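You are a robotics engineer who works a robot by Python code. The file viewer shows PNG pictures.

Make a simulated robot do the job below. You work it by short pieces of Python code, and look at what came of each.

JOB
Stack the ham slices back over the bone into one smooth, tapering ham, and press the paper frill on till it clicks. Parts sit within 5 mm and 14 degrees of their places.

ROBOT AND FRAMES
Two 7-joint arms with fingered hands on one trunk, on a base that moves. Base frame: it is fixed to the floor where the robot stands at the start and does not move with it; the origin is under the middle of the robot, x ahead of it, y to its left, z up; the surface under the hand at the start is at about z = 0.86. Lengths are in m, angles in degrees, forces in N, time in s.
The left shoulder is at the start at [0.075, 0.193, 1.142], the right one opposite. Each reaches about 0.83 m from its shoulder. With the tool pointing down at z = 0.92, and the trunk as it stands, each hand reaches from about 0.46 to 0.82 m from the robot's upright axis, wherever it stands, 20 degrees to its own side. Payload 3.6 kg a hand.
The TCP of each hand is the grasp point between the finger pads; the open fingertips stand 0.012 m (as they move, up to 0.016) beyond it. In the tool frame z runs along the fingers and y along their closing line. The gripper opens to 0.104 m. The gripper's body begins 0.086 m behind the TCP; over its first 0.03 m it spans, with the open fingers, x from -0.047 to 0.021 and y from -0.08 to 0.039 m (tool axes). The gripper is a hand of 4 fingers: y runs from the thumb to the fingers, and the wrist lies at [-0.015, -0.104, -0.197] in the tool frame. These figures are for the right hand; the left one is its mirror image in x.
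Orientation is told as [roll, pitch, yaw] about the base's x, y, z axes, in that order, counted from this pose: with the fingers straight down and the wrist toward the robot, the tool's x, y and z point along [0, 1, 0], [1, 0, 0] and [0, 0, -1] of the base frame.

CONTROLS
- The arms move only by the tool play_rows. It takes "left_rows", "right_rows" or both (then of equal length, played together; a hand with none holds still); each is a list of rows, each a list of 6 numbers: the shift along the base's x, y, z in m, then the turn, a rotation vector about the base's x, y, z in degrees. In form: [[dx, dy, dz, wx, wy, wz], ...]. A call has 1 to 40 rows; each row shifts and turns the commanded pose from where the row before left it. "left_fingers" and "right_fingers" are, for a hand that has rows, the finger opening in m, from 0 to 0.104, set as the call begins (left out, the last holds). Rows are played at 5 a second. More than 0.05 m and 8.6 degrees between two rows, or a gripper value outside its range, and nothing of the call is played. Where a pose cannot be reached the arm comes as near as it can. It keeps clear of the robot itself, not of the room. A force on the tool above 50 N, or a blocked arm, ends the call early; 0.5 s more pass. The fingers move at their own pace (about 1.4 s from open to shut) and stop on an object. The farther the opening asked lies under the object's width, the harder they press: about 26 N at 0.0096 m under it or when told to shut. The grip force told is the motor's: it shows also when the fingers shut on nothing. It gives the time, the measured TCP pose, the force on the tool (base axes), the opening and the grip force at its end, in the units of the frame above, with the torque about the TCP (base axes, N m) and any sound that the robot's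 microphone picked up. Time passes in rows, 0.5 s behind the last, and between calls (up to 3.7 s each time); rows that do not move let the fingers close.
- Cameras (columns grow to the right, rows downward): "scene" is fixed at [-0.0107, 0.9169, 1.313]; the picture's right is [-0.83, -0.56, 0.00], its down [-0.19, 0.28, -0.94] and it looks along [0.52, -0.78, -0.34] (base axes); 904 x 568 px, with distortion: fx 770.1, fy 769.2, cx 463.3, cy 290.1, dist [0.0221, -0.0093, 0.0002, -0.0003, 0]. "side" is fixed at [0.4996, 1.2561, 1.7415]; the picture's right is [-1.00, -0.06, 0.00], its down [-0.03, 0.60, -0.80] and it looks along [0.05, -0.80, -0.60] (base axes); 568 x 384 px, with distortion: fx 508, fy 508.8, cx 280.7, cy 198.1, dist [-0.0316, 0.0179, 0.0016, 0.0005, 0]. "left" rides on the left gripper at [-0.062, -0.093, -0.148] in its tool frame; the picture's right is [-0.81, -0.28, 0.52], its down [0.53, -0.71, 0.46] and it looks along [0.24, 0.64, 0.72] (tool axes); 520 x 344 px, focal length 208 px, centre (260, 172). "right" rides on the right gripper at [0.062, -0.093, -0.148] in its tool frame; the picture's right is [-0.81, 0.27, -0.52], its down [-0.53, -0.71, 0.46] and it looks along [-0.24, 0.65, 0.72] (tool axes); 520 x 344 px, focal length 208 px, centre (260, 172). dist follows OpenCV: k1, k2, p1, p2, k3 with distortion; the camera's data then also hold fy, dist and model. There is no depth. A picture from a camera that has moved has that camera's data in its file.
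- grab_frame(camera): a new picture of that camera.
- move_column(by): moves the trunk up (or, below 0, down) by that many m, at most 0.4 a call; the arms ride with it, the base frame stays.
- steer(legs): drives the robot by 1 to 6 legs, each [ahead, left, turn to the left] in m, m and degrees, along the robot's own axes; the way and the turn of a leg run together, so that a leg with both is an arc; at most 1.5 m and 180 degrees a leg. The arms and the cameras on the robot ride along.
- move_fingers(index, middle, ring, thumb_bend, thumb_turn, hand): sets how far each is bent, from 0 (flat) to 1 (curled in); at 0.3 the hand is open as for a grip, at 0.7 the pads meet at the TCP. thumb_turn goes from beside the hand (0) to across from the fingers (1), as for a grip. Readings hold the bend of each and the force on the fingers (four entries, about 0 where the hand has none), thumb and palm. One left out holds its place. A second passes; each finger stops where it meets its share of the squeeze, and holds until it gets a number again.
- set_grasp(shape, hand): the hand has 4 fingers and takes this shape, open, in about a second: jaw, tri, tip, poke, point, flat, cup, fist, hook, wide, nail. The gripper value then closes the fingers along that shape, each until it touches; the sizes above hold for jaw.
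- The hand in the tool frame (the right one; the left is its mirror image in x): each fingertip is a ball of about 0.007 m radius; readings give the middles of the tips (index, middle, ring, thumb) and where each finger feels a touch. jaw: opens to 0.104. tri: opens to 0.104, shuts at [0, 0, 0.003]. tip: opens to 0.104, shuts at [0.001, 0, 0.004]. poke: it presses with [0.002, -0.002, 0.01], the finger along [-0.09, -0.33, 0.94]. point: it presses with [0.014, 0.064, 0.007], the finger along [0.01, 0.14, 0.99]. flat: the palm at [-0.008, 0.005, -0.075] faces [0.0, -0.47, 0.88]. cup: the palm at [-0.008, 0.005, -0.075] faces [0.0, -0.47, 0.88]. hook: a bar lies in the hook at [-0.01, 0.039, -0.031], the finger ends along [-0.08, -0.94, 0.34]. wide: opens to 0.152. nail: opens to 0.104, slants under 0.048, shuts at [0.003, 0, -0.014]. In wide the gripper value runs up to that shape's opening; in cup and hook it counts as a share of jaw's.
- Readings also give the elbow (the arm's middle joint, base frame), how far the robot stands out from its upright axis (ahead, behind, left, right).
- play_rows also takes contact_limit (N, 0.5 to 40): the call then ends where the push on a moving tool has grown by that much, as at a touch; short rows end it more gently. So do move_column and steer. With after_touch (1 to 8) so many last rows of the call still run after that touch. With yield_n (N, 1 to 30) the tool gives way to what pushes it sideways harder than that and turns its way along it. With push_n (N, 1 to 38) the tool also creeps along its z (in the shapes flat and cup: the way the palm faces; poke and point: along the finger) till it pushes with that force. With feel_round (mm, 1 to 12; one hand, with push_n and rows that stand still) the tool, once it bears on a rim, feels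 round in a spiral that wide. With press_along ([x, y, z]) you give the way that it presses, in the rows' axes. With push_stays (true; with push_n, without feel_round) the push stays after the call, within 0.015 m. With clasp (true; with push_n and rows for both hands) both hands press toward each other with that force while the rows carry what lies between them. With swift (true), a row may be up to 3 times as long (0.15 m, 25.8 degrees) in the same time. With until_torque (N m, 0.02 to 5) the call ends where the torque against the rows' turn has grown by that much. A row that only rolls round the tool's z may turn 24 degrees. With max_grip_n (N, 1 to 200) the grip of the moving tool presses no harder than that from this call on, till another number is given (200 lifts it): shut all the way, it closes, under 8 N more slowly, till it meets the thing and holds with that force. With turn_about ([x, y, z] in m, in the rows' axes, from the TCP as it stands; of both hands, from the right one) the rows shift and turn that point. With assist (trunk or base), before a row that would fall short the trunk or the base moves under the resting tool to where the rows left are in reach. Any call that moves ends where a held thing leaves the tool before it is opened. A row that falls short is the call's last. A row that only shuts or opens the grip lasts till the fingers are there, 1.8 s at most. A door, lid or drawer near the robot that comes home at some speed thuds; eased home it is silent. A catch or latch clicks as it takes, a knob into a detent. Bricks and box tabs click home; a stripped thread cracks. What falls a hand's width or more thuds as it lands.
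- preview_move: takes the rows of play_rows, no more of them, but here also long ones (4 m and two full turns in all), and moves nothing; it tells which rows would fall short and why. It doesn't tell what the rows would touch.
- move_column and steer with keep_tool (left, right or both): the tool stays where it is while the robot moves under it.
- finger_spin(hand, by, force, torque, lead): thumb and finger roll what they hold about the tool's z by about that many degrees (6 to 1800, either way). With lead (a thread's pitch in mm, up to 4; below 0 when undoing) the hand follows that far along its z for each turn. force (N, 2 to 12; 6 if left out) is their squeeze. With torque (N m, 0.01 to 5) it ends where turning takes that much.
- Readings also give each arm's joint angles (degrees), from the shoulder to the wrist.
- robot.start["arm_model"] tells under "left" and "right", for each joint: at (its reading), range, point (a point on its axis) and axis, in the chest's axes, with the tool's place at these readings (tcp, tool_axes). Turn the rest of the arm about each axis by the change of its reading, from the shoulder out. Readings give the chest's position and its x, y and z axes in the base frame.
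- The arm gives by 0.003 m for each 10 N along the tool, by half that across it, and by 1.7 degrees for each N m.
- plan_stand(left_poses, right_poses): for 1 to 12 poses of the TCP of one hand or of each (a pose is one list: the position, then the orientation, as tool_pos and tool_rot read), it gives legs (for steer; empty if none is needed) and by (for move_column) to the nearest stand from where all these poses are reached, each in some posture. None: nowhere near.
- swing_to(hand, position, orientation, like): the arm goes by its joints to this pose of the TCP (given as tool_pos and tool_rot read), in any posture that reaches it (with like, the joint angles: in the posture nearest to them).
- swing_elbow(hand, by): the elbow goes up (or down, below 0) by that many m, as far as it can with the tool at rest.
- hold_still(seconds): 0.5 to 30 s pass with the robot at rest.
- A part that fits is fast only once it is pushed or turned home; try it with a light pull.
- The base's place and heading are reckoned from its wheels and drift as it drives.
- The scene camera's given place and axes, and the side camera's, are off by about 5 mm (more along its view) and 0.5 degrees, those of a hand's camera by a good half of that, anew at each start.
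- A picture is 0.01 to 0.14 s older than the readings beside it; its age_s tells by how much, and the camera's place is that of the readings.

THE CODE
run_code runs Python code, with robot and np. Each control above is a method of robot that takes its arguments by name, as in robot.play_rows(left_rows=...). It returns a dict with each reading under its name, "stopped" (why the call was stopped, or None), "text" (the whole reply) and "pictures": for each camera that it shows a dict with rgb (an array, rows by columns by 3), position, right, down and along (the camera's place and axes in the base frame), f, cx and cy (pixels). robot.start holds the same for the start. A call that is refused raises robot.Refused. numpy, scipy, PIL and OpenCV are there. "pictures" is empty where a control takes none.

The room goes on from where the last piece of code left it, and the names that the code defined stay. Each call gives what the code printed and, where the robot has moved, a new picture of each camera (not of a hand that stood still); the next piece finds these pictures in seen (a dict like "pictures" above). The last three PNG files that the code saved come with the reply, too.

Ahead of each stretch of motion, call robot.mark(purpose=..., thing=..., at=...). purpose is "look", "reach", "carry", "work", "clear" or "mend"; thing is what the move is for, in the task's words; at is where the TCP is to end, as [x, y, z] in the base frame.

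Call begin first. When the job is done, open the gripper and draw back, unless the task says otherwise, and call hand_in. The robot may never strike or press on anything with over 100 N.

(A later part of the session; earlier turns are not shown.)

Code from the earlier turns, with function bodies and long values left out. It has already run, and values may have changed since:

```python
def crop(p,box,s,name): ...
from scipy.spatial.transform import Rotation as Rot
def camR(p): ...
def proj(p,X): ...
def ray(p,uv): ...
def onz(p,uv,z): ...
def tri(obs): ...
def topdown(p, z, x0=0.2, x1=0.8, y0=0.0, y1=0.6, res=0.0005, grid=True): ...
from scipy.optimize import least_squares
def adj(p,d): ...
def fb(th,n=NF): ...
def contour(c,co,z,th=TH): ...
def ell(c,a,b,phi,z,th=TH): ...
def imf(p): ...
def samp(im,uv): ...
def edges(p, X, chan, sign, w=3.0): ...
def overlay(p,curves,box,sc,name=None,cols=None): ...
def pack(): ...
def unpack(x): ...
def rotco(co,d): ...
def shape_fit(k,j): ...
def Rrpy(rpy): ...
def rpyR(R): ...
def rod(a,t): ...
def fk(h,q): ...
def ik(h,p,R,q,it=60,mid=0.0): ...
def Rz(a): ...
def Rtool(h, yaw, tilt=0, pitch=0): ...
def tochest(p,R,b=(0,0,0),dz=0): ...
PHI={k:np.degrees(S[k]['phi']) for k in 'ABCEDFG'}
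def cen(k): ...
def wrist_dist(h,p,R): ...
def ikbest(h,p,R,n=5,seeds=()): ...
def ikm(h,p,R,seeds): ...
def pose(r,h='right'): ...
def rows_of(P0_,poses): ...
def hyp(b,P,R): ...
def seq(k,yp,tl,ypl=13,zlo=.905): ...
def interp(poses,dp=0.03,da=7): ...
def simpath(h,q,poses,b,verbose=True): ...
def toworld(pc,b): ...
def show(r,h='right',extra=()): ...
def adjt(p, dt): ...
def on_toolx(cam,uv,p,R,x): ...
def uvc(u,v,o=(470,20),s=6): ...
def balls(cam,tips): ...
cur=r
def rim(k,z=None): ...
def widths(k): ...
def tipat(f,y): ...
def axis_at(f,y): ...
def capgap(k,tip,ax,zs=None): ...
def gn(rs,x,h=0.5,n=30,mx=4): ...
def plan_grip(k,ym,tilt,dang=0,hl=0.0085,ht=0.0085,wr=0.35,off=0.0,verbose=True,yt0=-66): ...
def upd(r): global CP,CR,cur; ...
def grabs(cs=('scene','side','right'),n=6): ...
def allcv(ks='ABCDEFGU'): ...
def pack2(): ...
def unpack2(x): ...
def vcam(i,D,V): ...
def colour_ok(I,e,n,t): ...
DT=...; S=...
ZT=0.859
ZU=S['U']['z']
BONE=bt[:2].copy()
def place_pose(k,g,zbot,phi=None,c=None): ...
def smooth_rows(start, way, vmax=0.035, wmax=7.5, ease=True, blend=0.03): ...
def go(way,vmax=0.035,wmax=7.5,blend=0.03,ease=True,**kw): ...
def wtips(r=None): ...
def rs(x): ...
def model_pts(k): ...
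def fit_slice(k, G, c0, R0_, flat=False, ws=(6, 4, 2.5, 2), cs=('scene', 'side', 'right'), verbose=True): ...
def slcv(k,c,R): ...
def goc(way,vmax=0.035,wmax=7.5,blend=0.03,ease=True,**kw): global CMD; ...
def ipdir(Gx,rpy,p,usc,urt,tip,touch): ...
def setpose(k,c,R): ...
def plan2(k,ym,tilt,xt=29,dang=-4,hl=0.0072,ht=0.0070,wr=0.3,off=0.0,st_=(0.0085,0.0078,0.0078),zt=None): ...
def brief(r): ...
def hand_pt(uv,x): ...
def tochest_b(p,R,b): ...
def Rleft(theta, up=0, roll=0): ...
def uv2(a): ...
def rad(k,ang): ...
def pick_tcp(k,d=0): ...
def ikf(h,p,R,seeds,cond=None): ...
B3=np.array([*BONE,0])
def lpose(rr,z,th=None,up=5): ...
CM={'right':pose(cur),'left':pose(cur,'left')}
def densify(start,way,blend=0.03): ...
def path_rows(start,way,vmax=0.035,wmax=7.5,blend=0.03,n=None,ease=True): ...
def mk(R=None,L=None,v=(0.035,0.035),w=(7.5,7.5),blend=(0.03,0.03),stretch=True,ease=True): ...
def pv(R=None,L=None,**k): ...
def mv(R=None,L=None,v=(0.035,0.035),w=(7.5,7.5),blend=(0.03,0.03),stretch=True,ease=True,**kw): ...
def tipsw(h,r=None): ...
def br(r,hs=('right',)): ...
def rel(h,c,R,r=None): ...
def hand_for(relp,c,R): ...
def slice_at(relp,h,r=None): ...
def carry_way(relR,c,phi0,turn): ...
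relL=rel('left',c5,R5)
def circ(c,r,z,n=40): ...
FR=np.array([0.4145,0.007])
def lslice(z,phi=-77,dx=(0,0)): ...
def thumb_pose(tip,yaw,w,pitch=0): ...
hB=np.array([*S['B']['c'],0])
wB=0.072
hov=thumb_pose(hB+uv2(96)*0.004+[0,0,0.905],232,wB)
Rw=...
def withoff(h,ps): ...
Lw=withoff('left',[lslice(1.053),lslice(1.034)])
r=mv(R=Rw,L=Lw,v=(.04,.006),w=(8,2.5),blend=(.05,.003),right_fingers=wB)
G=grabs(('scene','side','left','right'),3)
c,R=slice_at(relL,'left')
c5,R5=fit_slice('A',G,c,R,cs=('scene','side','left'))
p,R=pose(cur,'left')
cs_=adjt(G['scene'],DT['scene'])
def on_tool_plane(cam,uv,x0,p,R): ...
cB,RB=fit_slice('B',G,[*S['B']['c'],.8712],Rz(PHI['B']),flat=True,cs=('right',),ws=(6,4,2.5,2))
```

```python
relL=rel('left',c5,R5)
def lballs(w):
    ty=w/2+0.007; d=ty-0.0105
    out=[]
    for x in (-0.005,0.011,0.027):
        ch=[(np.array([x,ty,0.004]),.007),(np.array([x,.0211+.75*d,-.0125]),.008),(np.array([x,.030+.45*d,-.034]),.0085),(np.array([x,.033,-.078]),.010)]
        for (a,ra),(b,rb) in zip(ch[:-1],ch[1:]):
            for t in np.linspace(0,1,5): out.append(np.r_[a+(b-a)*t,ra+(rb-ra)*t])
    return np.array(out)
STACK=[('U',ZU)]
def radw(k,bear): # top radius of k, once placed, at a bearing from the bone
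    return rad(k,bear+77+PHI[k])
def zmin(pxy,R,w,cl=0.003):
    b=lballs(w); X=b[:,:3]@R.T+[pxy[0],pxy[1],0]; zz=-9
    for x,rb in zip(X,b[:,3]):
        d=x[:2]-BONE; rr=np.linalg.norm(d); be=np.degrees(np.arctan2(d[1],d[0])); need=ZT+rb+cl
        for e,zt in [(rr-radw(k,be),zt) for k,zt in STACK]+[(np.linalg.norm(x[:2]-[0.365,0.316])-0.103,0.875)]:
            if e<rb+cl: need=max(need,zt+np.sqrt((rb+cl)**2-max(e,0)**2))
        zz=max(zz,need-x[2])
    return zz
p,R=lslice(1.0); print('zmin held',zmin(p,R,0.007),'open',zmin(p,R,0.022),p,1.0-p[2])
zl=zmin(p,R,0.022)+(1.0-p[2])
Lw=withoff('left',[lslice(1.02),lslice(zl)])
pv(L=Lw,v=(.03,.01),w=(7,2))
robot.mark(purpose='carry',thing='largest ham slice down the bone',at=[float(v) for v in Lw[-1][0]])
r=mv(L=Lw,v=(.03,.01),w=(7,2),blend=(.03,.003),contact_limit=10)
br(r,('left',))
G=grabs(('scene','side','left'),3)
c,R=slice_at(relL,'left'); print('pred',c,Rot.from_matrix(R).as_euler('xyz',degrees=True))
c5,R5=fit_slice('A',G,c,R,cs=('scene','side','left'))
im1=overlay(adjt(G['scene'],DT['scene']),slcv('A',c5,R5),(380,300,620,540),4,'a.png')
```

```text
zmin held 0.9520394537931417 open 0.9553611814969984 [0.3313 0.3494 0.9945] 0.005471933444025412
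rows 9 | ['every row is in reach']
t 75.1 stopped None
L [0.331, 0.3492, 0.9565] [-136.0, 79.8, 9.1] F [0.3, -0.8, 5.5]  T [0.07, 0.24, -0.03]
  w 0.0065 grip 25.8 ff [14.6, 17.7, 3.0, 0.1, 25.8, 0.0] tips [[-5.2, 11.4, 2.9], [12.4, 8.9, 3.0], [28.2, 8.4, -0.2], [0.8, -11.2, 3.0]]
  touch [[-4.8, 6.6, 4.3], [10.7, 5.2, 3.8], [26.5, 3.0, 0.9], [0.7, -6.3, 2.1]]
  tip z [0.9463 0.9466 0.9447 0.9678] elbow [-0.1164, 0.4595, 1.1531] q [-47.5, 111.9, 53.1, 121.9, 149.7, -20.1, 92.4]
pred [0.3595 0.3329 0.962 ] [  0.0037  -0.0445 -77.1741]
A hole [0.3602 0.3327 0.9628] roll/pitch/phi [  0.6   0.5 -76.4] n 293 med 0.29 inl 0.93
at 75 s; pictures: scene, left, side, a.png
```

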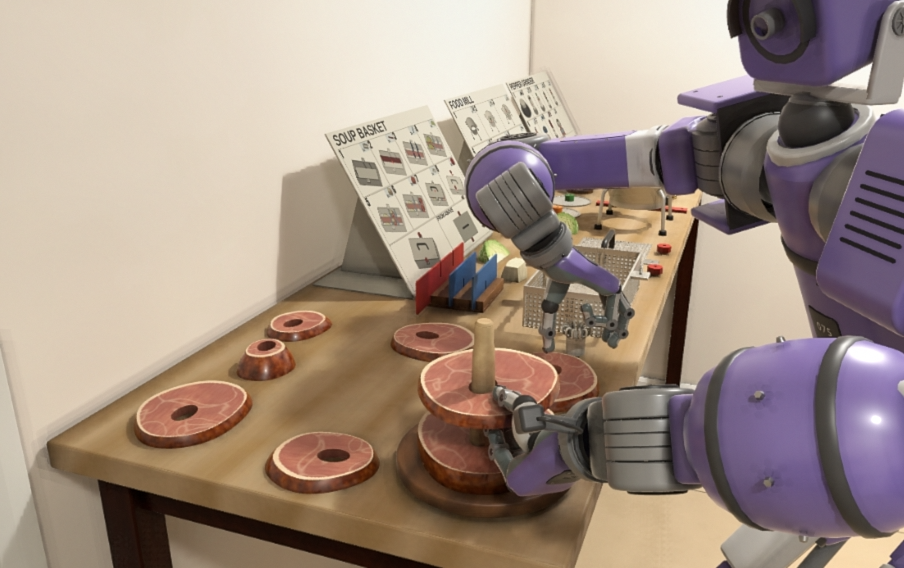

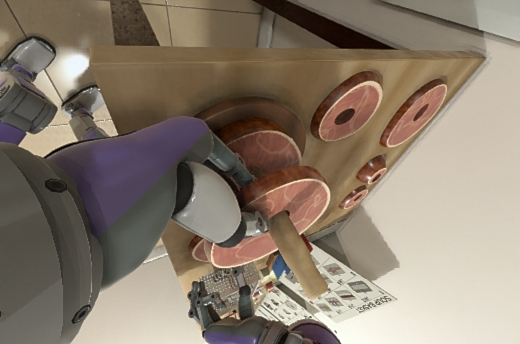

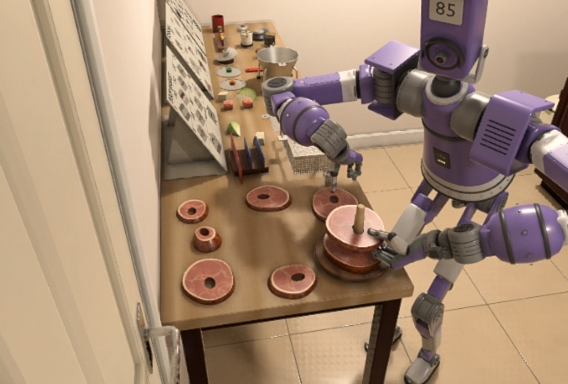

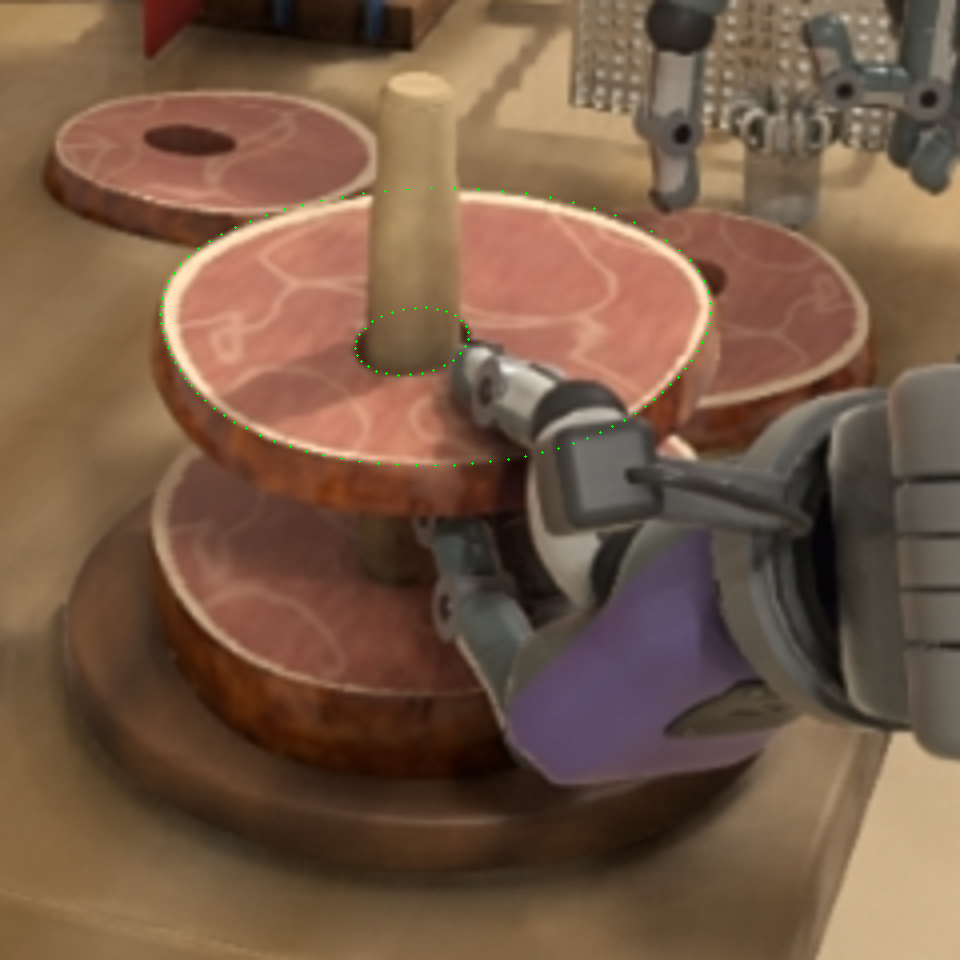

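```python
def lballs(w):
    ty=w/2+0.007; d=ty-0.0105
    out=[]
    for x,e in ((-0.005,0),(0.011,0.002),(0.027,-0.002)):
        ch=[(np.array([x,ty,0.004]),.007),(np.array([x,.0235+e/2+.8*d,-.007]),.008),(np.array([x,.0385+e+.55*d,-.026]),.0085),(np.array([x,.034,-.078]),.010)]
        for (a,ra),(b,rb) in zip(ch[:-1],ch[1:]):
            for t in np.linspace(0,1,7): out.append(np.r_[a+(b-a)*t,ra+(rb-ra)*t])
    return np.array(out)
p,R=pose(cur,'left'); print('zmin now',zmin(p,R,0.007,0),p)
def lang(R):
    z=R[:,2]; th=np.degrees(np.arctan2(-z[1],-z[0])); up=np.degrees(np.arcsin(z[2])); M=Rleft(th,up).T@R
    return th,up,np.degrees(np.arctan2(M[1,0],M[0,0]))
th,up,ro=lang(R); print(th,up,ro, np.round(Rleft(th,up,ro)-R,3).max())
def slide_out(k,w=0.019,upe=-14,n=5):
    p,R=pose(cur,'left'); th,up,ro=lang(R); u=uv2(th); tip0=p+R@[0.011,w/2+.007,0.004]
    r0=(tip0[:2]-BONE)@u[:2]; re=radw(k,th+8)+0.003; way=[]
    for t in np.linspace(0,1,n+1)[1:]:
        Rt=Rleft(th,up+(upe-up)*min(1,t*1.15),ro*(1-t)); q=tip0+u*(re-r0)*t-Rt@[0.011,w/2+.007,0.004]; q[2]=zmin(q,Rt,w); way.append((q,Rt))
    q=way[-1][0]+u*0.022+[0,0,0.004]; way.append((q,Rt))
    return way
way=slide_out('A')
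for q,Rt in way: print(np.round(q,4),np.round(lang(Rt),1),'tip bottom above stack',round((q+Rt@[.011,.0165,.004])[2]-.007-ZU,4))
pv(L=withoff('left',way),v=(.03,.008),w=(7,3.5),blend=(.03,.004))
```

```text
zmin now 0.956681515372668 [0.331  0.3492 0.9565]
144.64379203347858 7.318455579444659 7.124382738794503 -0.0
[0.3262 0.3532 0.9606] [144.6   2.4   5.7] tip bottom above stack 0.0329
[0.3213 0.3571 0.957 ] [144.6  -2.5   4.3] tip bottom above stack 0.0292
[0.3165 0.3611 0.9482] [144.6  -7.4   2.8] tip bottom above stack 0.0204
[0.3116 0.3651 0.9413] [144.6 -12.3   1.4] tip bottom above stack 0.0137
[0.3059 0.3696 0.9353] [144.6 -14.   -0. ] tip bottom above stack 0.008
[0.288  0.3823 0.9393] [144.6 -14.   -0. ] tip bottom above stack 0.012
rows 11 | ['every row is in reach']
at 75 s; pictures: scene, side
```

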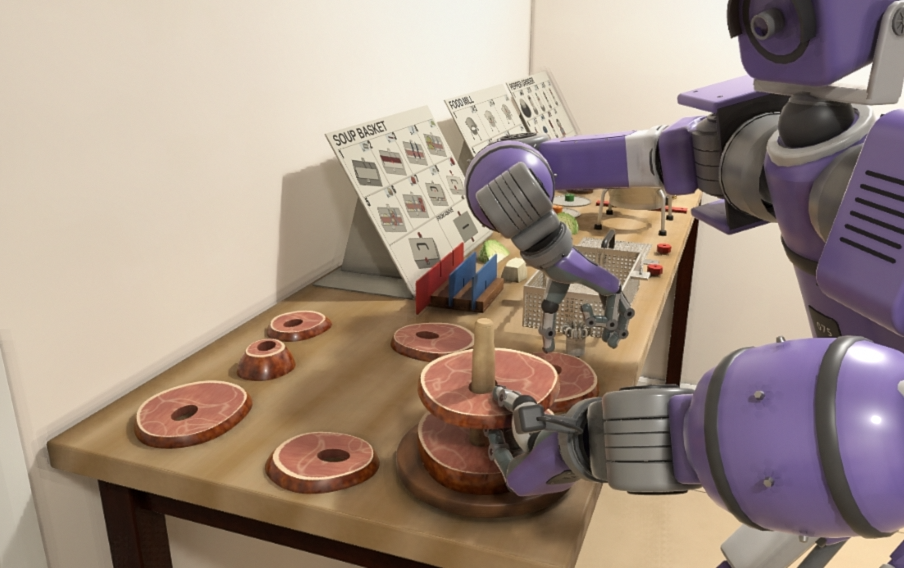

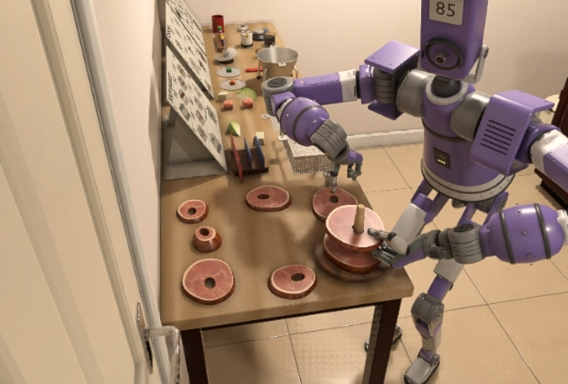

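```python
Lw=[(a+[0,0.001,0.0],b) for a,b in way]
rows=[[0,0,0.002,0,0,0],[0,0,0.001,0,0,0]]
CM['left']=(CM['left'][0]+[0,0,0.003],CM['left'][1])
rows+=mk(L=Lw,v=(.03,.007),w=(7,3.5),blend=(.03,.004))['left_rows']
robot.mark(purpose='clear',thing='largest ham slice',at=[float(v) for v in Lw[-1][0]])
r=upd(robot.play_rows(left_rows=rows,left_fingers=0.019,contact_limit=15)); CM['left']=pose(r,'left') if r['stopped'] else Lw[-1]
br(r,('left',))
G=grabs(('scene','side','left'),3)
c5,R5=fit_slice('A',G,[*BONE,ZU+.0121],Rz(-77),cs=('scene','side','left'))
im1=overlay(adjt(G['scene'],DT['scene']),slcv('A',np.array([*BONE,ZU+.0121]),Rz(-77)),(380,300,620,540),4,'a.png')
crop(G['left'],(130,60,390,320),3,'b.png')
```

```text
t 78.8 stopped None
L [0.287, 0.3823, 0.9395] [-0.9, 75.8, 143.4] F [-0.1, 0.0, 0.5]  T [0.01, -0.01, -0.02]
  w 0.0212 grip 0.1 ff [0.0, 0.0, 0.0, 0.0, 0.0, 0.1] tips [[-6.2, 16.4, 4.3], [11.1, 17.4, 3.8], [26.9, 17.4, 0.9], [-0.3, -18.3, 3.2]]
  tip z [0.9226 0.9217 0.9223 0.9565] elbow [-0.1139, 0.4481, 1.2193] q [-20.3, 116.5, 31.1, 121.5, 130.4, -34.2, 121.2]
A hole [0.359  0.3351 0.916 ] roll/pitch/phi [  0.4  -0.4 -72.2] n 292 med 0.29 inl 0.92
at 79 s; pictures: scene, left, side, a.png, b.png
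```

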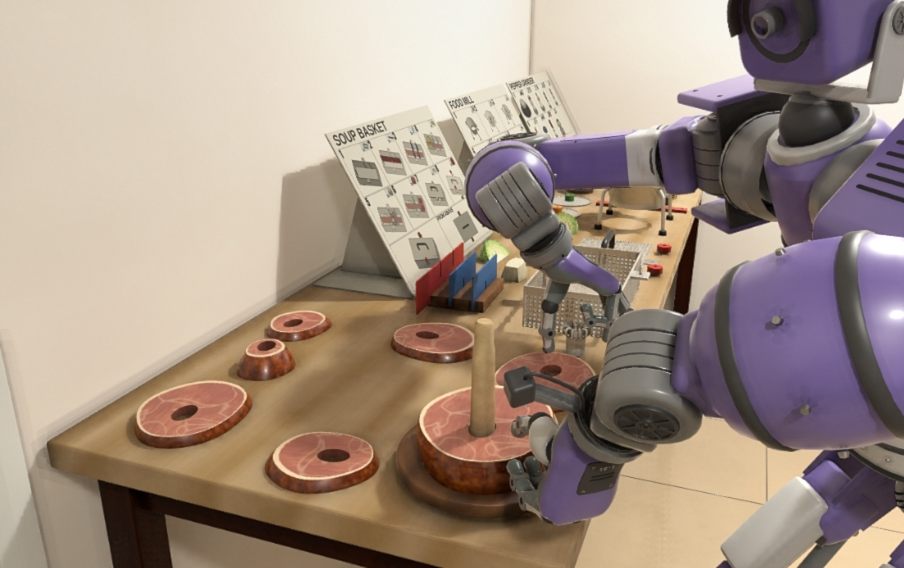

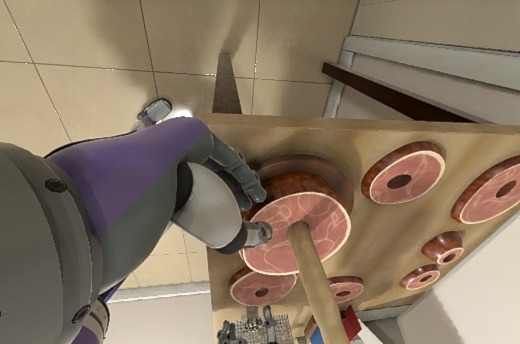

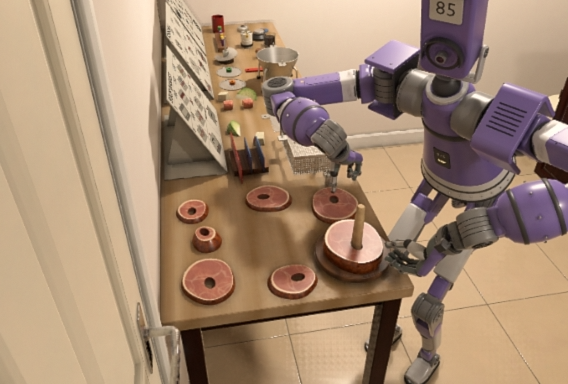

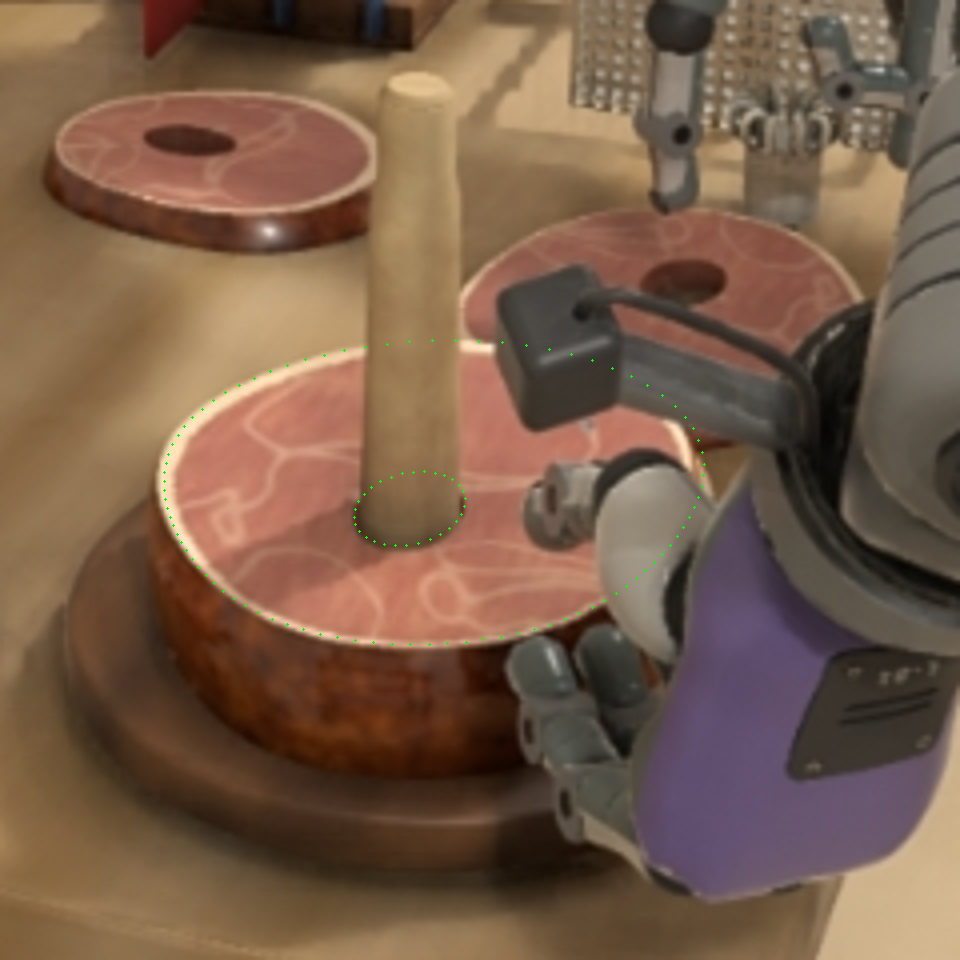

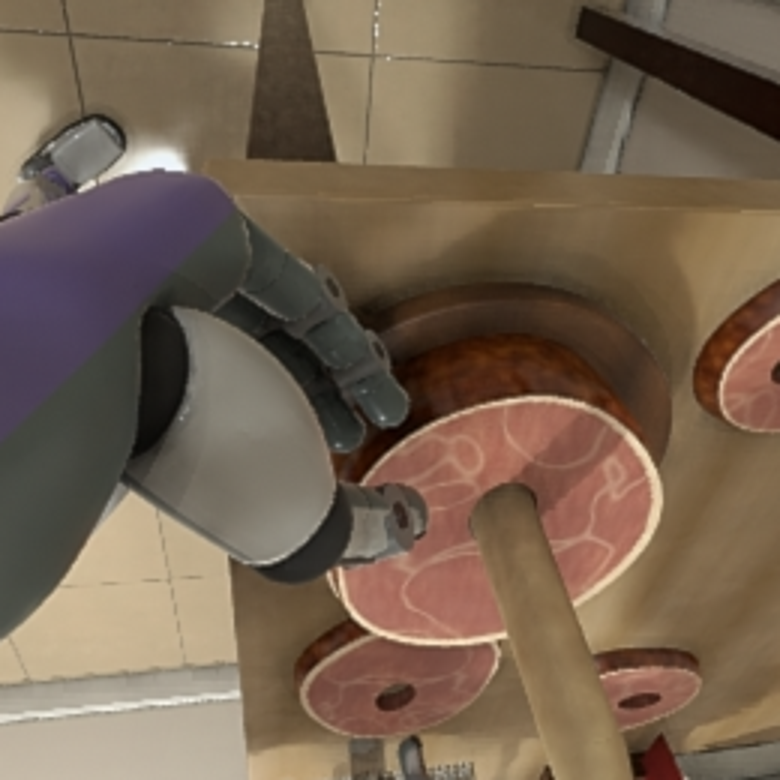

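```python
print(S['U']['c'],BONE,PHI['U'],np.degrees(S['U']['phi']),S['U']['co'])
XU=rim('U')[:,:2]-BONE; aU=np.arctan2(XU[:,1],XU[:,0]); rU=np.linalg.norm(XU,axis=1)
for k in 'ABCEDFG':
    def rs(x):
        P=XU-x[2:4]*1e-3; a=np.degrees(np.arctan2(P[:,1],P[:,0])); return (np.array([rad(k,b-x[0]+PHI[k]) for b in a[::4]])*x[1]-np.linalg.norm(P,axis=1)[::4])*1e3
    f=least_squares(rs,[-77,1.1,0,0]); f2=least_squares(lambda x:rs(np.r_[x,0,0]),[-77,1.1])
    print(k,np.round(f.x,2),'rms',round(np.std(f.fun),2),'| fixed centre',np.round(f2.x,2),round(np.std(f2.fun),2))
crop(G['scene'],(400,380,580,520),6,'a.png')
```

```text
Traceback (most recent call last):
  File "code67", line 1, in <module>
    print(S['U']['c'],BONE,PHI['U'],np.degrees(S['U']['phi']),S['U']['co'])
                                               ~~~~~~^^^^^^^
KeyError: 'phi'
at 79 s; pictures: none, as the robot has not moved
```

```python
print(S['U'],BONE,PHI['U'])
XU=rim('U')[:,:2]-BONE
for k in 'ABCEDFG':
    def rs(x):
        P=XU-x[2:4]*1e-3; a=np.degrees(np.arctan2(P[:,1],P[:,0])); return (np.array([rad(k,b-x[0]+PHI[k]) for b in a[::4]])*x[1]-np.linalg.norm(P,axis=1)[::4])*1e3
    f=least_squares(rs,[-77,1.1,0,0]); f2=least_squares(lambda x:rs(np.r_[x,0,0]),[-77,1.1])
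    print(k,np.round(f.x,2),'rms',round(np.std(f.fun),2),'| fixed centre',np.round(f2.x,2),round(np.std(f2.fun),2))
crop(G['scene'],(400,380,580,520),6,'a.png')
```

```text
{'c': array([0.3646, 0.3353]), 'z': np.float64(0.9033686755961582), 'co': array([ 0.0763, -0.0011, -0.0189, -0.0061, -0.0032,  0.0012,  0.0017,  0.0007, -0.0004]), 'c0': array([0.3622, 0.3341])} [0.3598 0.3331] -77.0
A [-75.05   1.05  -0.19   0.15] rms 0.2 | fixed centre [-75.39   1.05] 0.25
B [-76.56   1.12   0.31  -0.21] rms 0.16 | fixed centre [-75.97   1.12] 0.26
C [-77.12   1.22   0.06   0.24] rms 0.17 | fixed centre [-76.87   1.22] 0.23
E [-72.61   1.36  -0.75  -0.72] rms 0.35 | fixed centre [-74.62   1.36] 0.65
D [-74.97   1.57   0.04  -0.15] rms 0.48 | fixed centre [-74.97   1.57] 0.49
F [-79.08   1.87   0.94   0.11] rms 0.57 | fixed centre [-76.93   1.87] 0.7
G [-75.4    2.86  -0.01  -0.78] rms 0.81 | fixed centre [-75.78   2.86] 0.96
at 79 s; pictures: a.png
```

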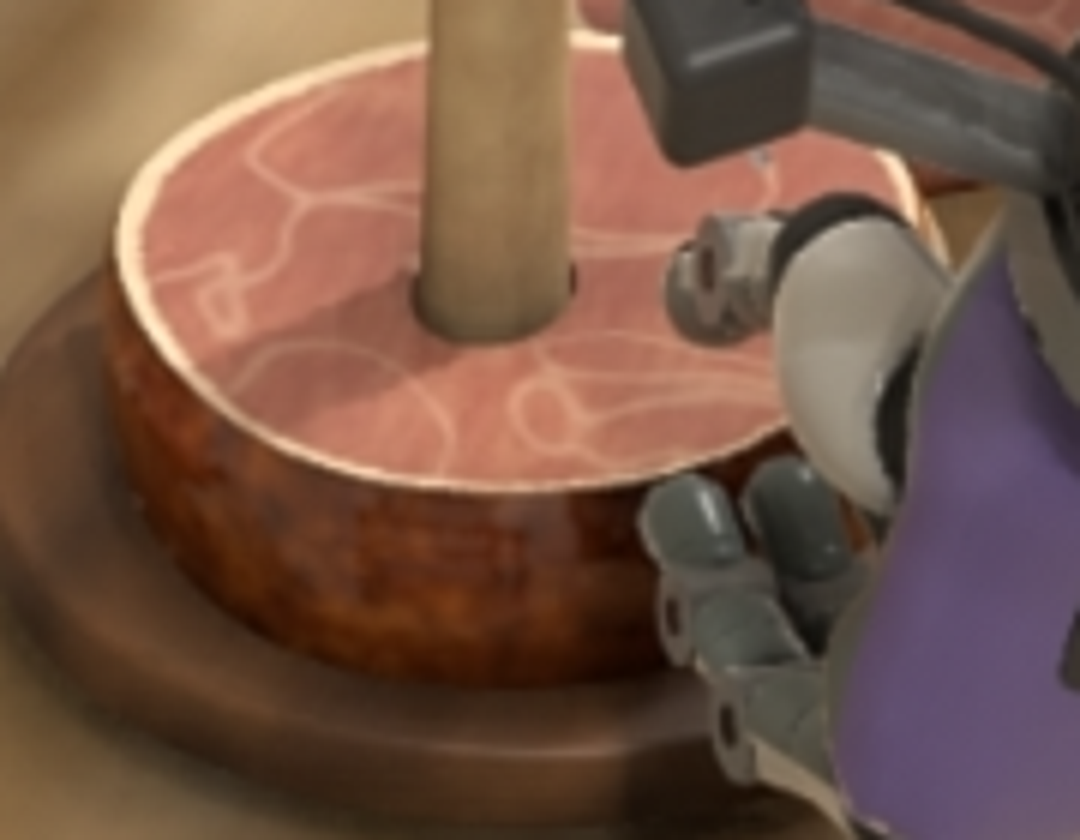

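```python
STACK.append(('A',ZU+.0121))
setpose('B',cB,Rz(95.8)); FR=np.array([0.4148,0.009])
hB=np.array([*S['B']['c'],0]); uB=uv2(PHI['B']); zt=0.8712
Rw=[thumb_pose(hB+uB*.003+[0,0,.888],232,wB),thumb_pose(hB+uB*.004+[0,0,zt],232,wB),thumb_pose(hB+uB*.028+[0,0,zt],240,wB),thumb_pose(hB+uB*.050+[0,0,zt],262,wB),thumb_pose(hB+uB*.050+[0,0,zt],274,wB)]
P_,RR_=densify(CM['right'],Rw,0.002)
cl=[np.linalg.norm((p+R.as_matrix()@[x,.057,-.03])[:2]-FR)-.03 for p,R in zip(P_,RR_) for x in (.009,-.009)]
print('frill clearance',min(cl), CM['right'][0]-pose(cur,'right')[0])
def lp(rr,z,th=146,up=7,ro=8): return B3+uv2(th)*rr+[0,0,z],Rleft(th,up,ro)
Lw=[(CM['left'][0]+uv2(146)*.02+[0,0,.03],Rleft(146,-8,2)),lp(.115,1.0525)]
pv(R=Rw,L=Lw,v=(.009,.03),w=(6,6),blend=(.002,.02))
```

```text
frill clearance 0.012289537683137217 [-0.0032  0.0002  0.0002]
rows 13 | ['every row is in reach']
at 79 s; pictures: scene, side
```

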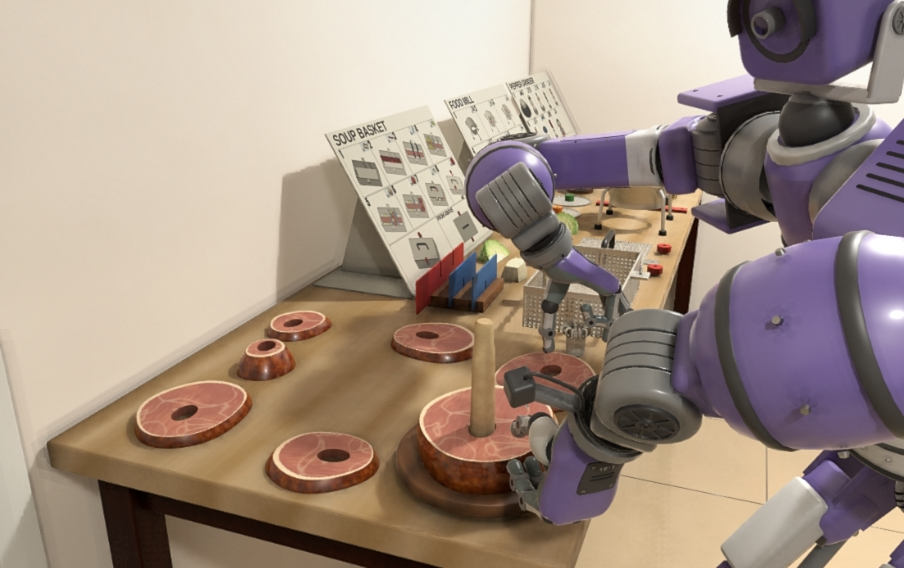

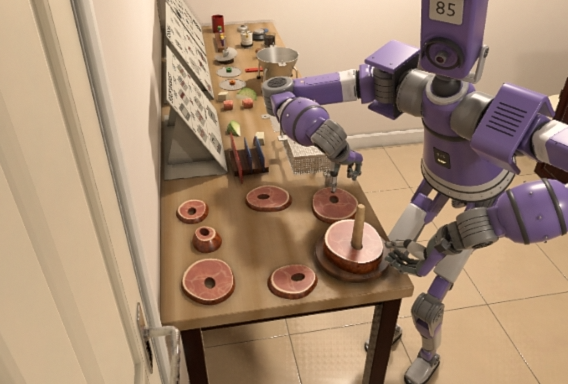

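```python
wB=0.062
Rw=[thumb_pose(hB+[0,0,.888],233,wB),thumb_pose(hB+[0,0,zt],235,wB),thumb_pose(hB+[-.020,.002,zt],246,wB),thumb_pose(hB+[-.039,.004,zt],260,wB)]
P_,RR_=densify(CM['right'],Rw,0.002)
print('frill clearance',min(np.linalg.norm((p+R.as_matrix()@[x,.057,-.03])[:2]-FR)-.03 for p,R in zip(P_,RR_) for x in (.009,-.009)))
Rw=[(a+[-.002,0,0],b) for a,b in Rw]
ok=pv(R=Rw,L=Lw,v=(.008,.03),w=(5,6),blend=(.002,.02))
if ok:
    robot.mark(purpose='reach',thing='second ham slice (slide it clear of the frill)',at=[float(v) for v in Rw[-1][0]])
    r=mv(R=Rw,L=Lw,v=(.008,.03),w=(5,6),blend=(.002,.02),right_fingers=wB,left_fingers=0.034)
    br(r,('right','left'))
    G=grabs(('scene','side','right'),3)
    cB,RB=fit_slice('B',G,hB+[-.032,.003,.8712],Rz(88),flat=True,cs=('right',),ws=(14,10,6,4,2.5,2))
    cB2,RB2=fit_slice('B',G,cB,RB,flat=True,cs=('scene','side'))
    im2=overlay(adjt(G['right'],DT['right']),slcv('B',cB,RB)+[circ(FR,.013,ZT),circ(FR,.021,ZT+.038)],(0,0,520,344),2,'b.png')
    crop(G['scene'],(480,300,660,440),5,'a.png')
```

```text
frill clearance 0.02645854183391807
rows 11 | ['every row is in reach']
t 81.3 stopped None
R [0.3589, 0.069, 0.8756] [0.2, 0.4, -99.9] F [0.9, -0.3, -0.1]  T [0.01, -0.03, -0.01]
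  w 0.0626 grip 0.0 ff [0.1, 0.0, 0.0, 0.0, 0.8, 0.0] tips [[9.4, 38.4, 4.0], [-9.0, 37.8, 4.0], [-25.4, -6.6, -55.3], [-1.2, -38.9, 3.0]]
  touch [None, None, None, [-6.7, -43.3, 3.0]]
  tip z [0.8714 0.8713 0.9309 0.8729] elbow [0.5623, -0.03, 1.1071] q [114.0, 36.5, -98.4, 130.9, 110.5, -102.2, -117.3]
L [0.2621, 0.394, 1.0543] [-129.1, 79.3, 17.4] F [0.8, -0.1, -0.7]  T [-0.01, 0.0, 0.01]
  w 0.0354 grip 0.1 ff [0.0, 0.0, 0.0, 0.1, 0.0, 0.0] tips [[-6.1, 24.1, 3.8], [11.5, 24.3, 4.2], [27.2, 25.1, 1.5], [-0.3, -24.4, 3.2]]
  tip z [1.0319 1.0293 1.0259 1.0787] elbow [-0.2052, 0.4077, 1.1557] q [-10.1, 93.8, 36.7, 124.0, 140.5, -43.5, 108.6]
B hole [0.3688 0.1036 0.8712] roll/pitch/phi [ 0.   0.  85.6] n 83 med 0.31 inl 0.92
B hole [0.3699 0.1011 0.8712] roll/pitch/phi [ 0.   0.  85.7] n 96 med 0.22 inl 0.91
at 81 s; pictures: scene, right, left, side, b.png, a.png
```

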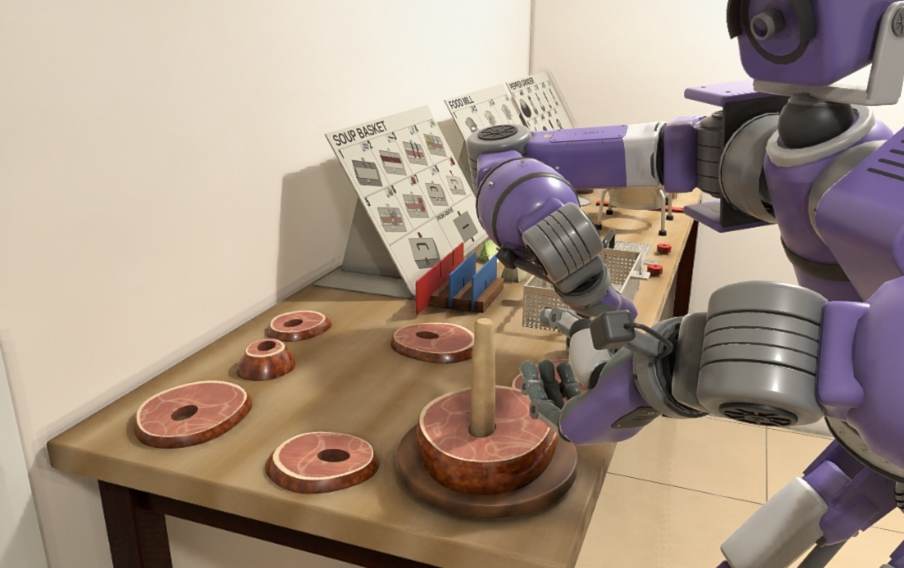

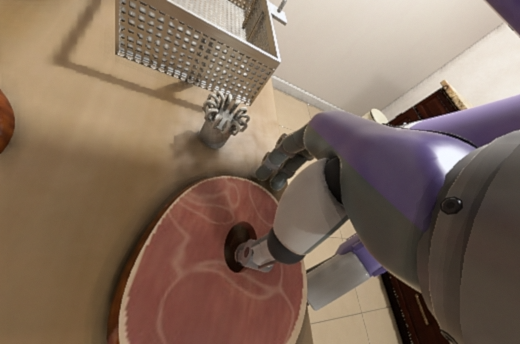

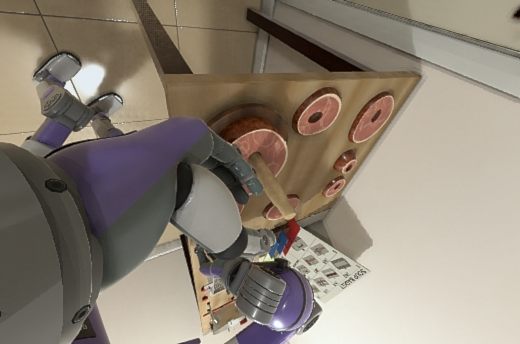

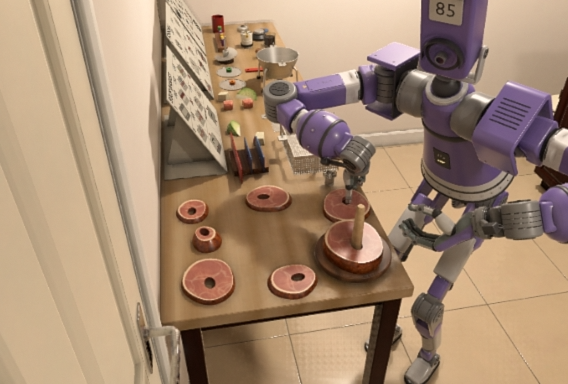

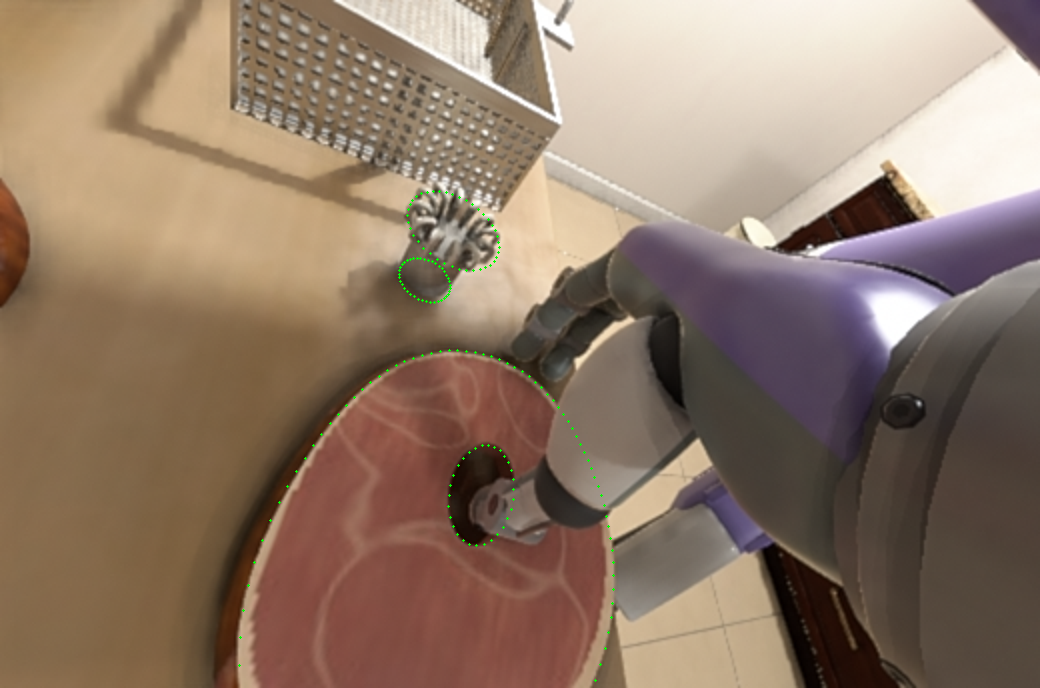

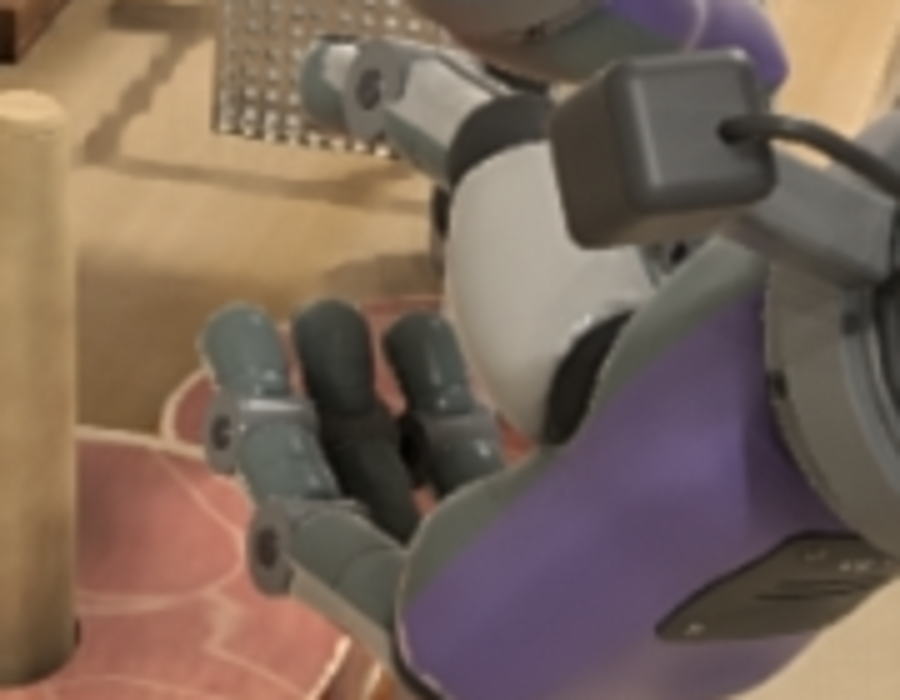

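```python
setpose('B',cB,RB)
P,u=pick_tcp('B'); P[2]=0.8712
Rw=withoff('right',[(P+[0,0,.0035],Rtool('right',u,0,-2.2)),(P,Rtool('right',u,0,-2.2))])
robot.mark(purpose='reach',thing='second ham slice',at=[float(v) for v in P])
r=mv(R=Rw,v=(.003,.03),w=(3,6),blend=(.001,.02),contact_limit=4,right_fingers=0.056,ease=False)
br(r)
```

```text
t 82.8 stopped stopped in row 4 (right hand): the force on the tool changed by as much as was asked; the commanded pose now lies on the row's line, as far along as the tool got
R [0.364, 0.0641, 0.8724] [0.0, -2.0, -94.9] F [-0.1, -0.8, 2.2]  T [0.05, -0.06, -0.06]
  w 0.0567 grip 0.0 ff [0.0, 0.0, 0.0, 0.1, 2.1, 0.1] tips [[9.5, 35.5, 4.9], [-8.9, 34.8, 4.2], [-25.1, -7.3, -56.2], [-0.8, -37.0, 3.7]]
  touch [None, None, None, [4.3, -42.1, 10.8]]
  tip z [0.8687 0.8694 0.9283 0.8674] elbow [0.567, -0.0198, 1.1265] q [119.1, 34.8, -104.4, 129.9, 112.0, -101.1, -123.2]
at 83 s; pictures: scene, right, side
```

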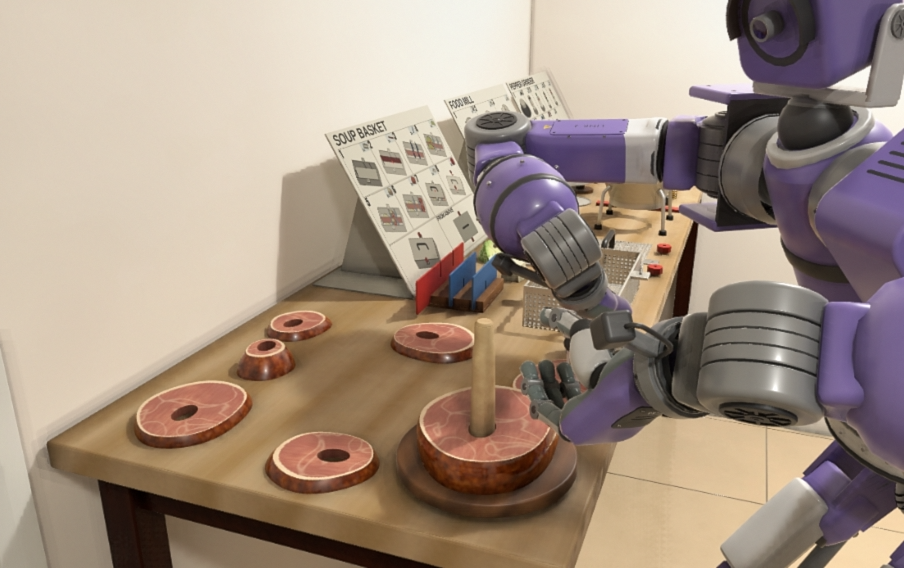

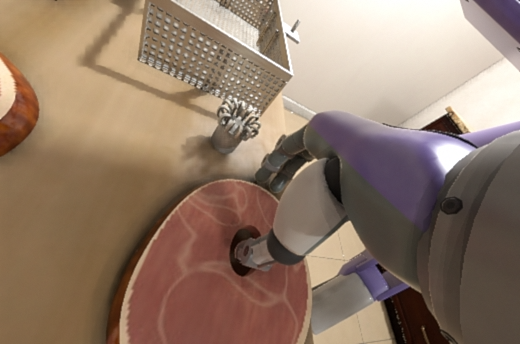

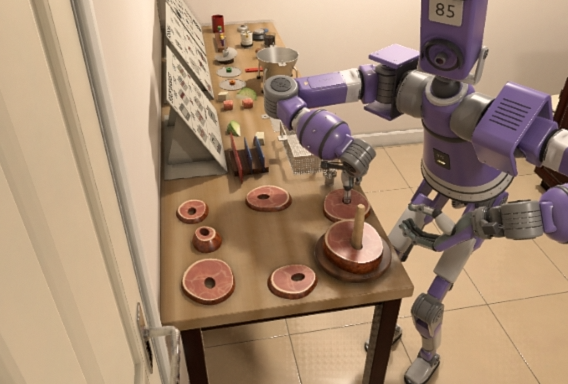

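```python
def close_lift(k,lift=(.003,.005,.006),n=5,grip=20):
    p,R=CM['right']; rows=[[0]*6]*n+[[0,0,d,0,0,0] for d in lift]
    robot.mark(purpose='carry',thing=NAME[k],at=[float(v) for v in p+[0,0,sum(lift)]])
    r=upd(robot.play_rows(right_rows=rows,right_fingers=0.0,max_grip_n=grip)); CM['right']=(p+[0,0,sum(lift)],R); br(r)
    G=grabs(('scene','side','right'),3)
    c,Rs=fit_slice(k,G,[*S[k]['c'],S[k]['z']+sum(lift)-.001],Rz(PHI[k]),cs=('right',),ws=(10,6,4,2.5,2))
    overlay(adjt(G['right'],DT['right']),slcv(k,c,Rs),(0,0,520,344),2,'b.png')
    return c,Rs,G
NAME={'A':'largest ham slice','B':'second ham slice','C':'third ham slice','E':'fourth ham slice','D':'fifth ham slice','F':'sixth ham slice','G':'smallest, thick ham slice'}
cB,RB,G=close_lift('B')
```

```text
t 86.1 stopped None
R [0.3672, 0.0648, 0.8867] [0.0, -2.6, -94.3] F [-0.6, 0.2, -1.9]  T [-0.1, 0.0, -0.02]
  w 0.033 grip 20.2 ff [8.1, 7.4, 0.1, 0.0, 16.4, 0.1] tips [[9.5, 24.5, 3.9], [-8.6, 25.1, 3.1], [-25.5, -4.1, -66.1], [0.5, -23.3, 2.7]]
  touch [[8.0, 21.3, 6.3], [-6.8, 20.6, 6.9], None, [0.3, -17.7, 3.2]]
  tip z [0.8839 0.8847 0.9525 0.8829] elbow [0.5645, -0.0171, 1.1444] q [122.9, 34.4, -106.0, 130.2, 114.9, -100.2, -124.4]
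B hole [0.3685 0.1032 0.8844] roll/pitch/phi [ 0.7  0.3 87.6] n 61 med 0.19 inl 0.9
at 86 s; pictures: scene, right, side, b.png
```

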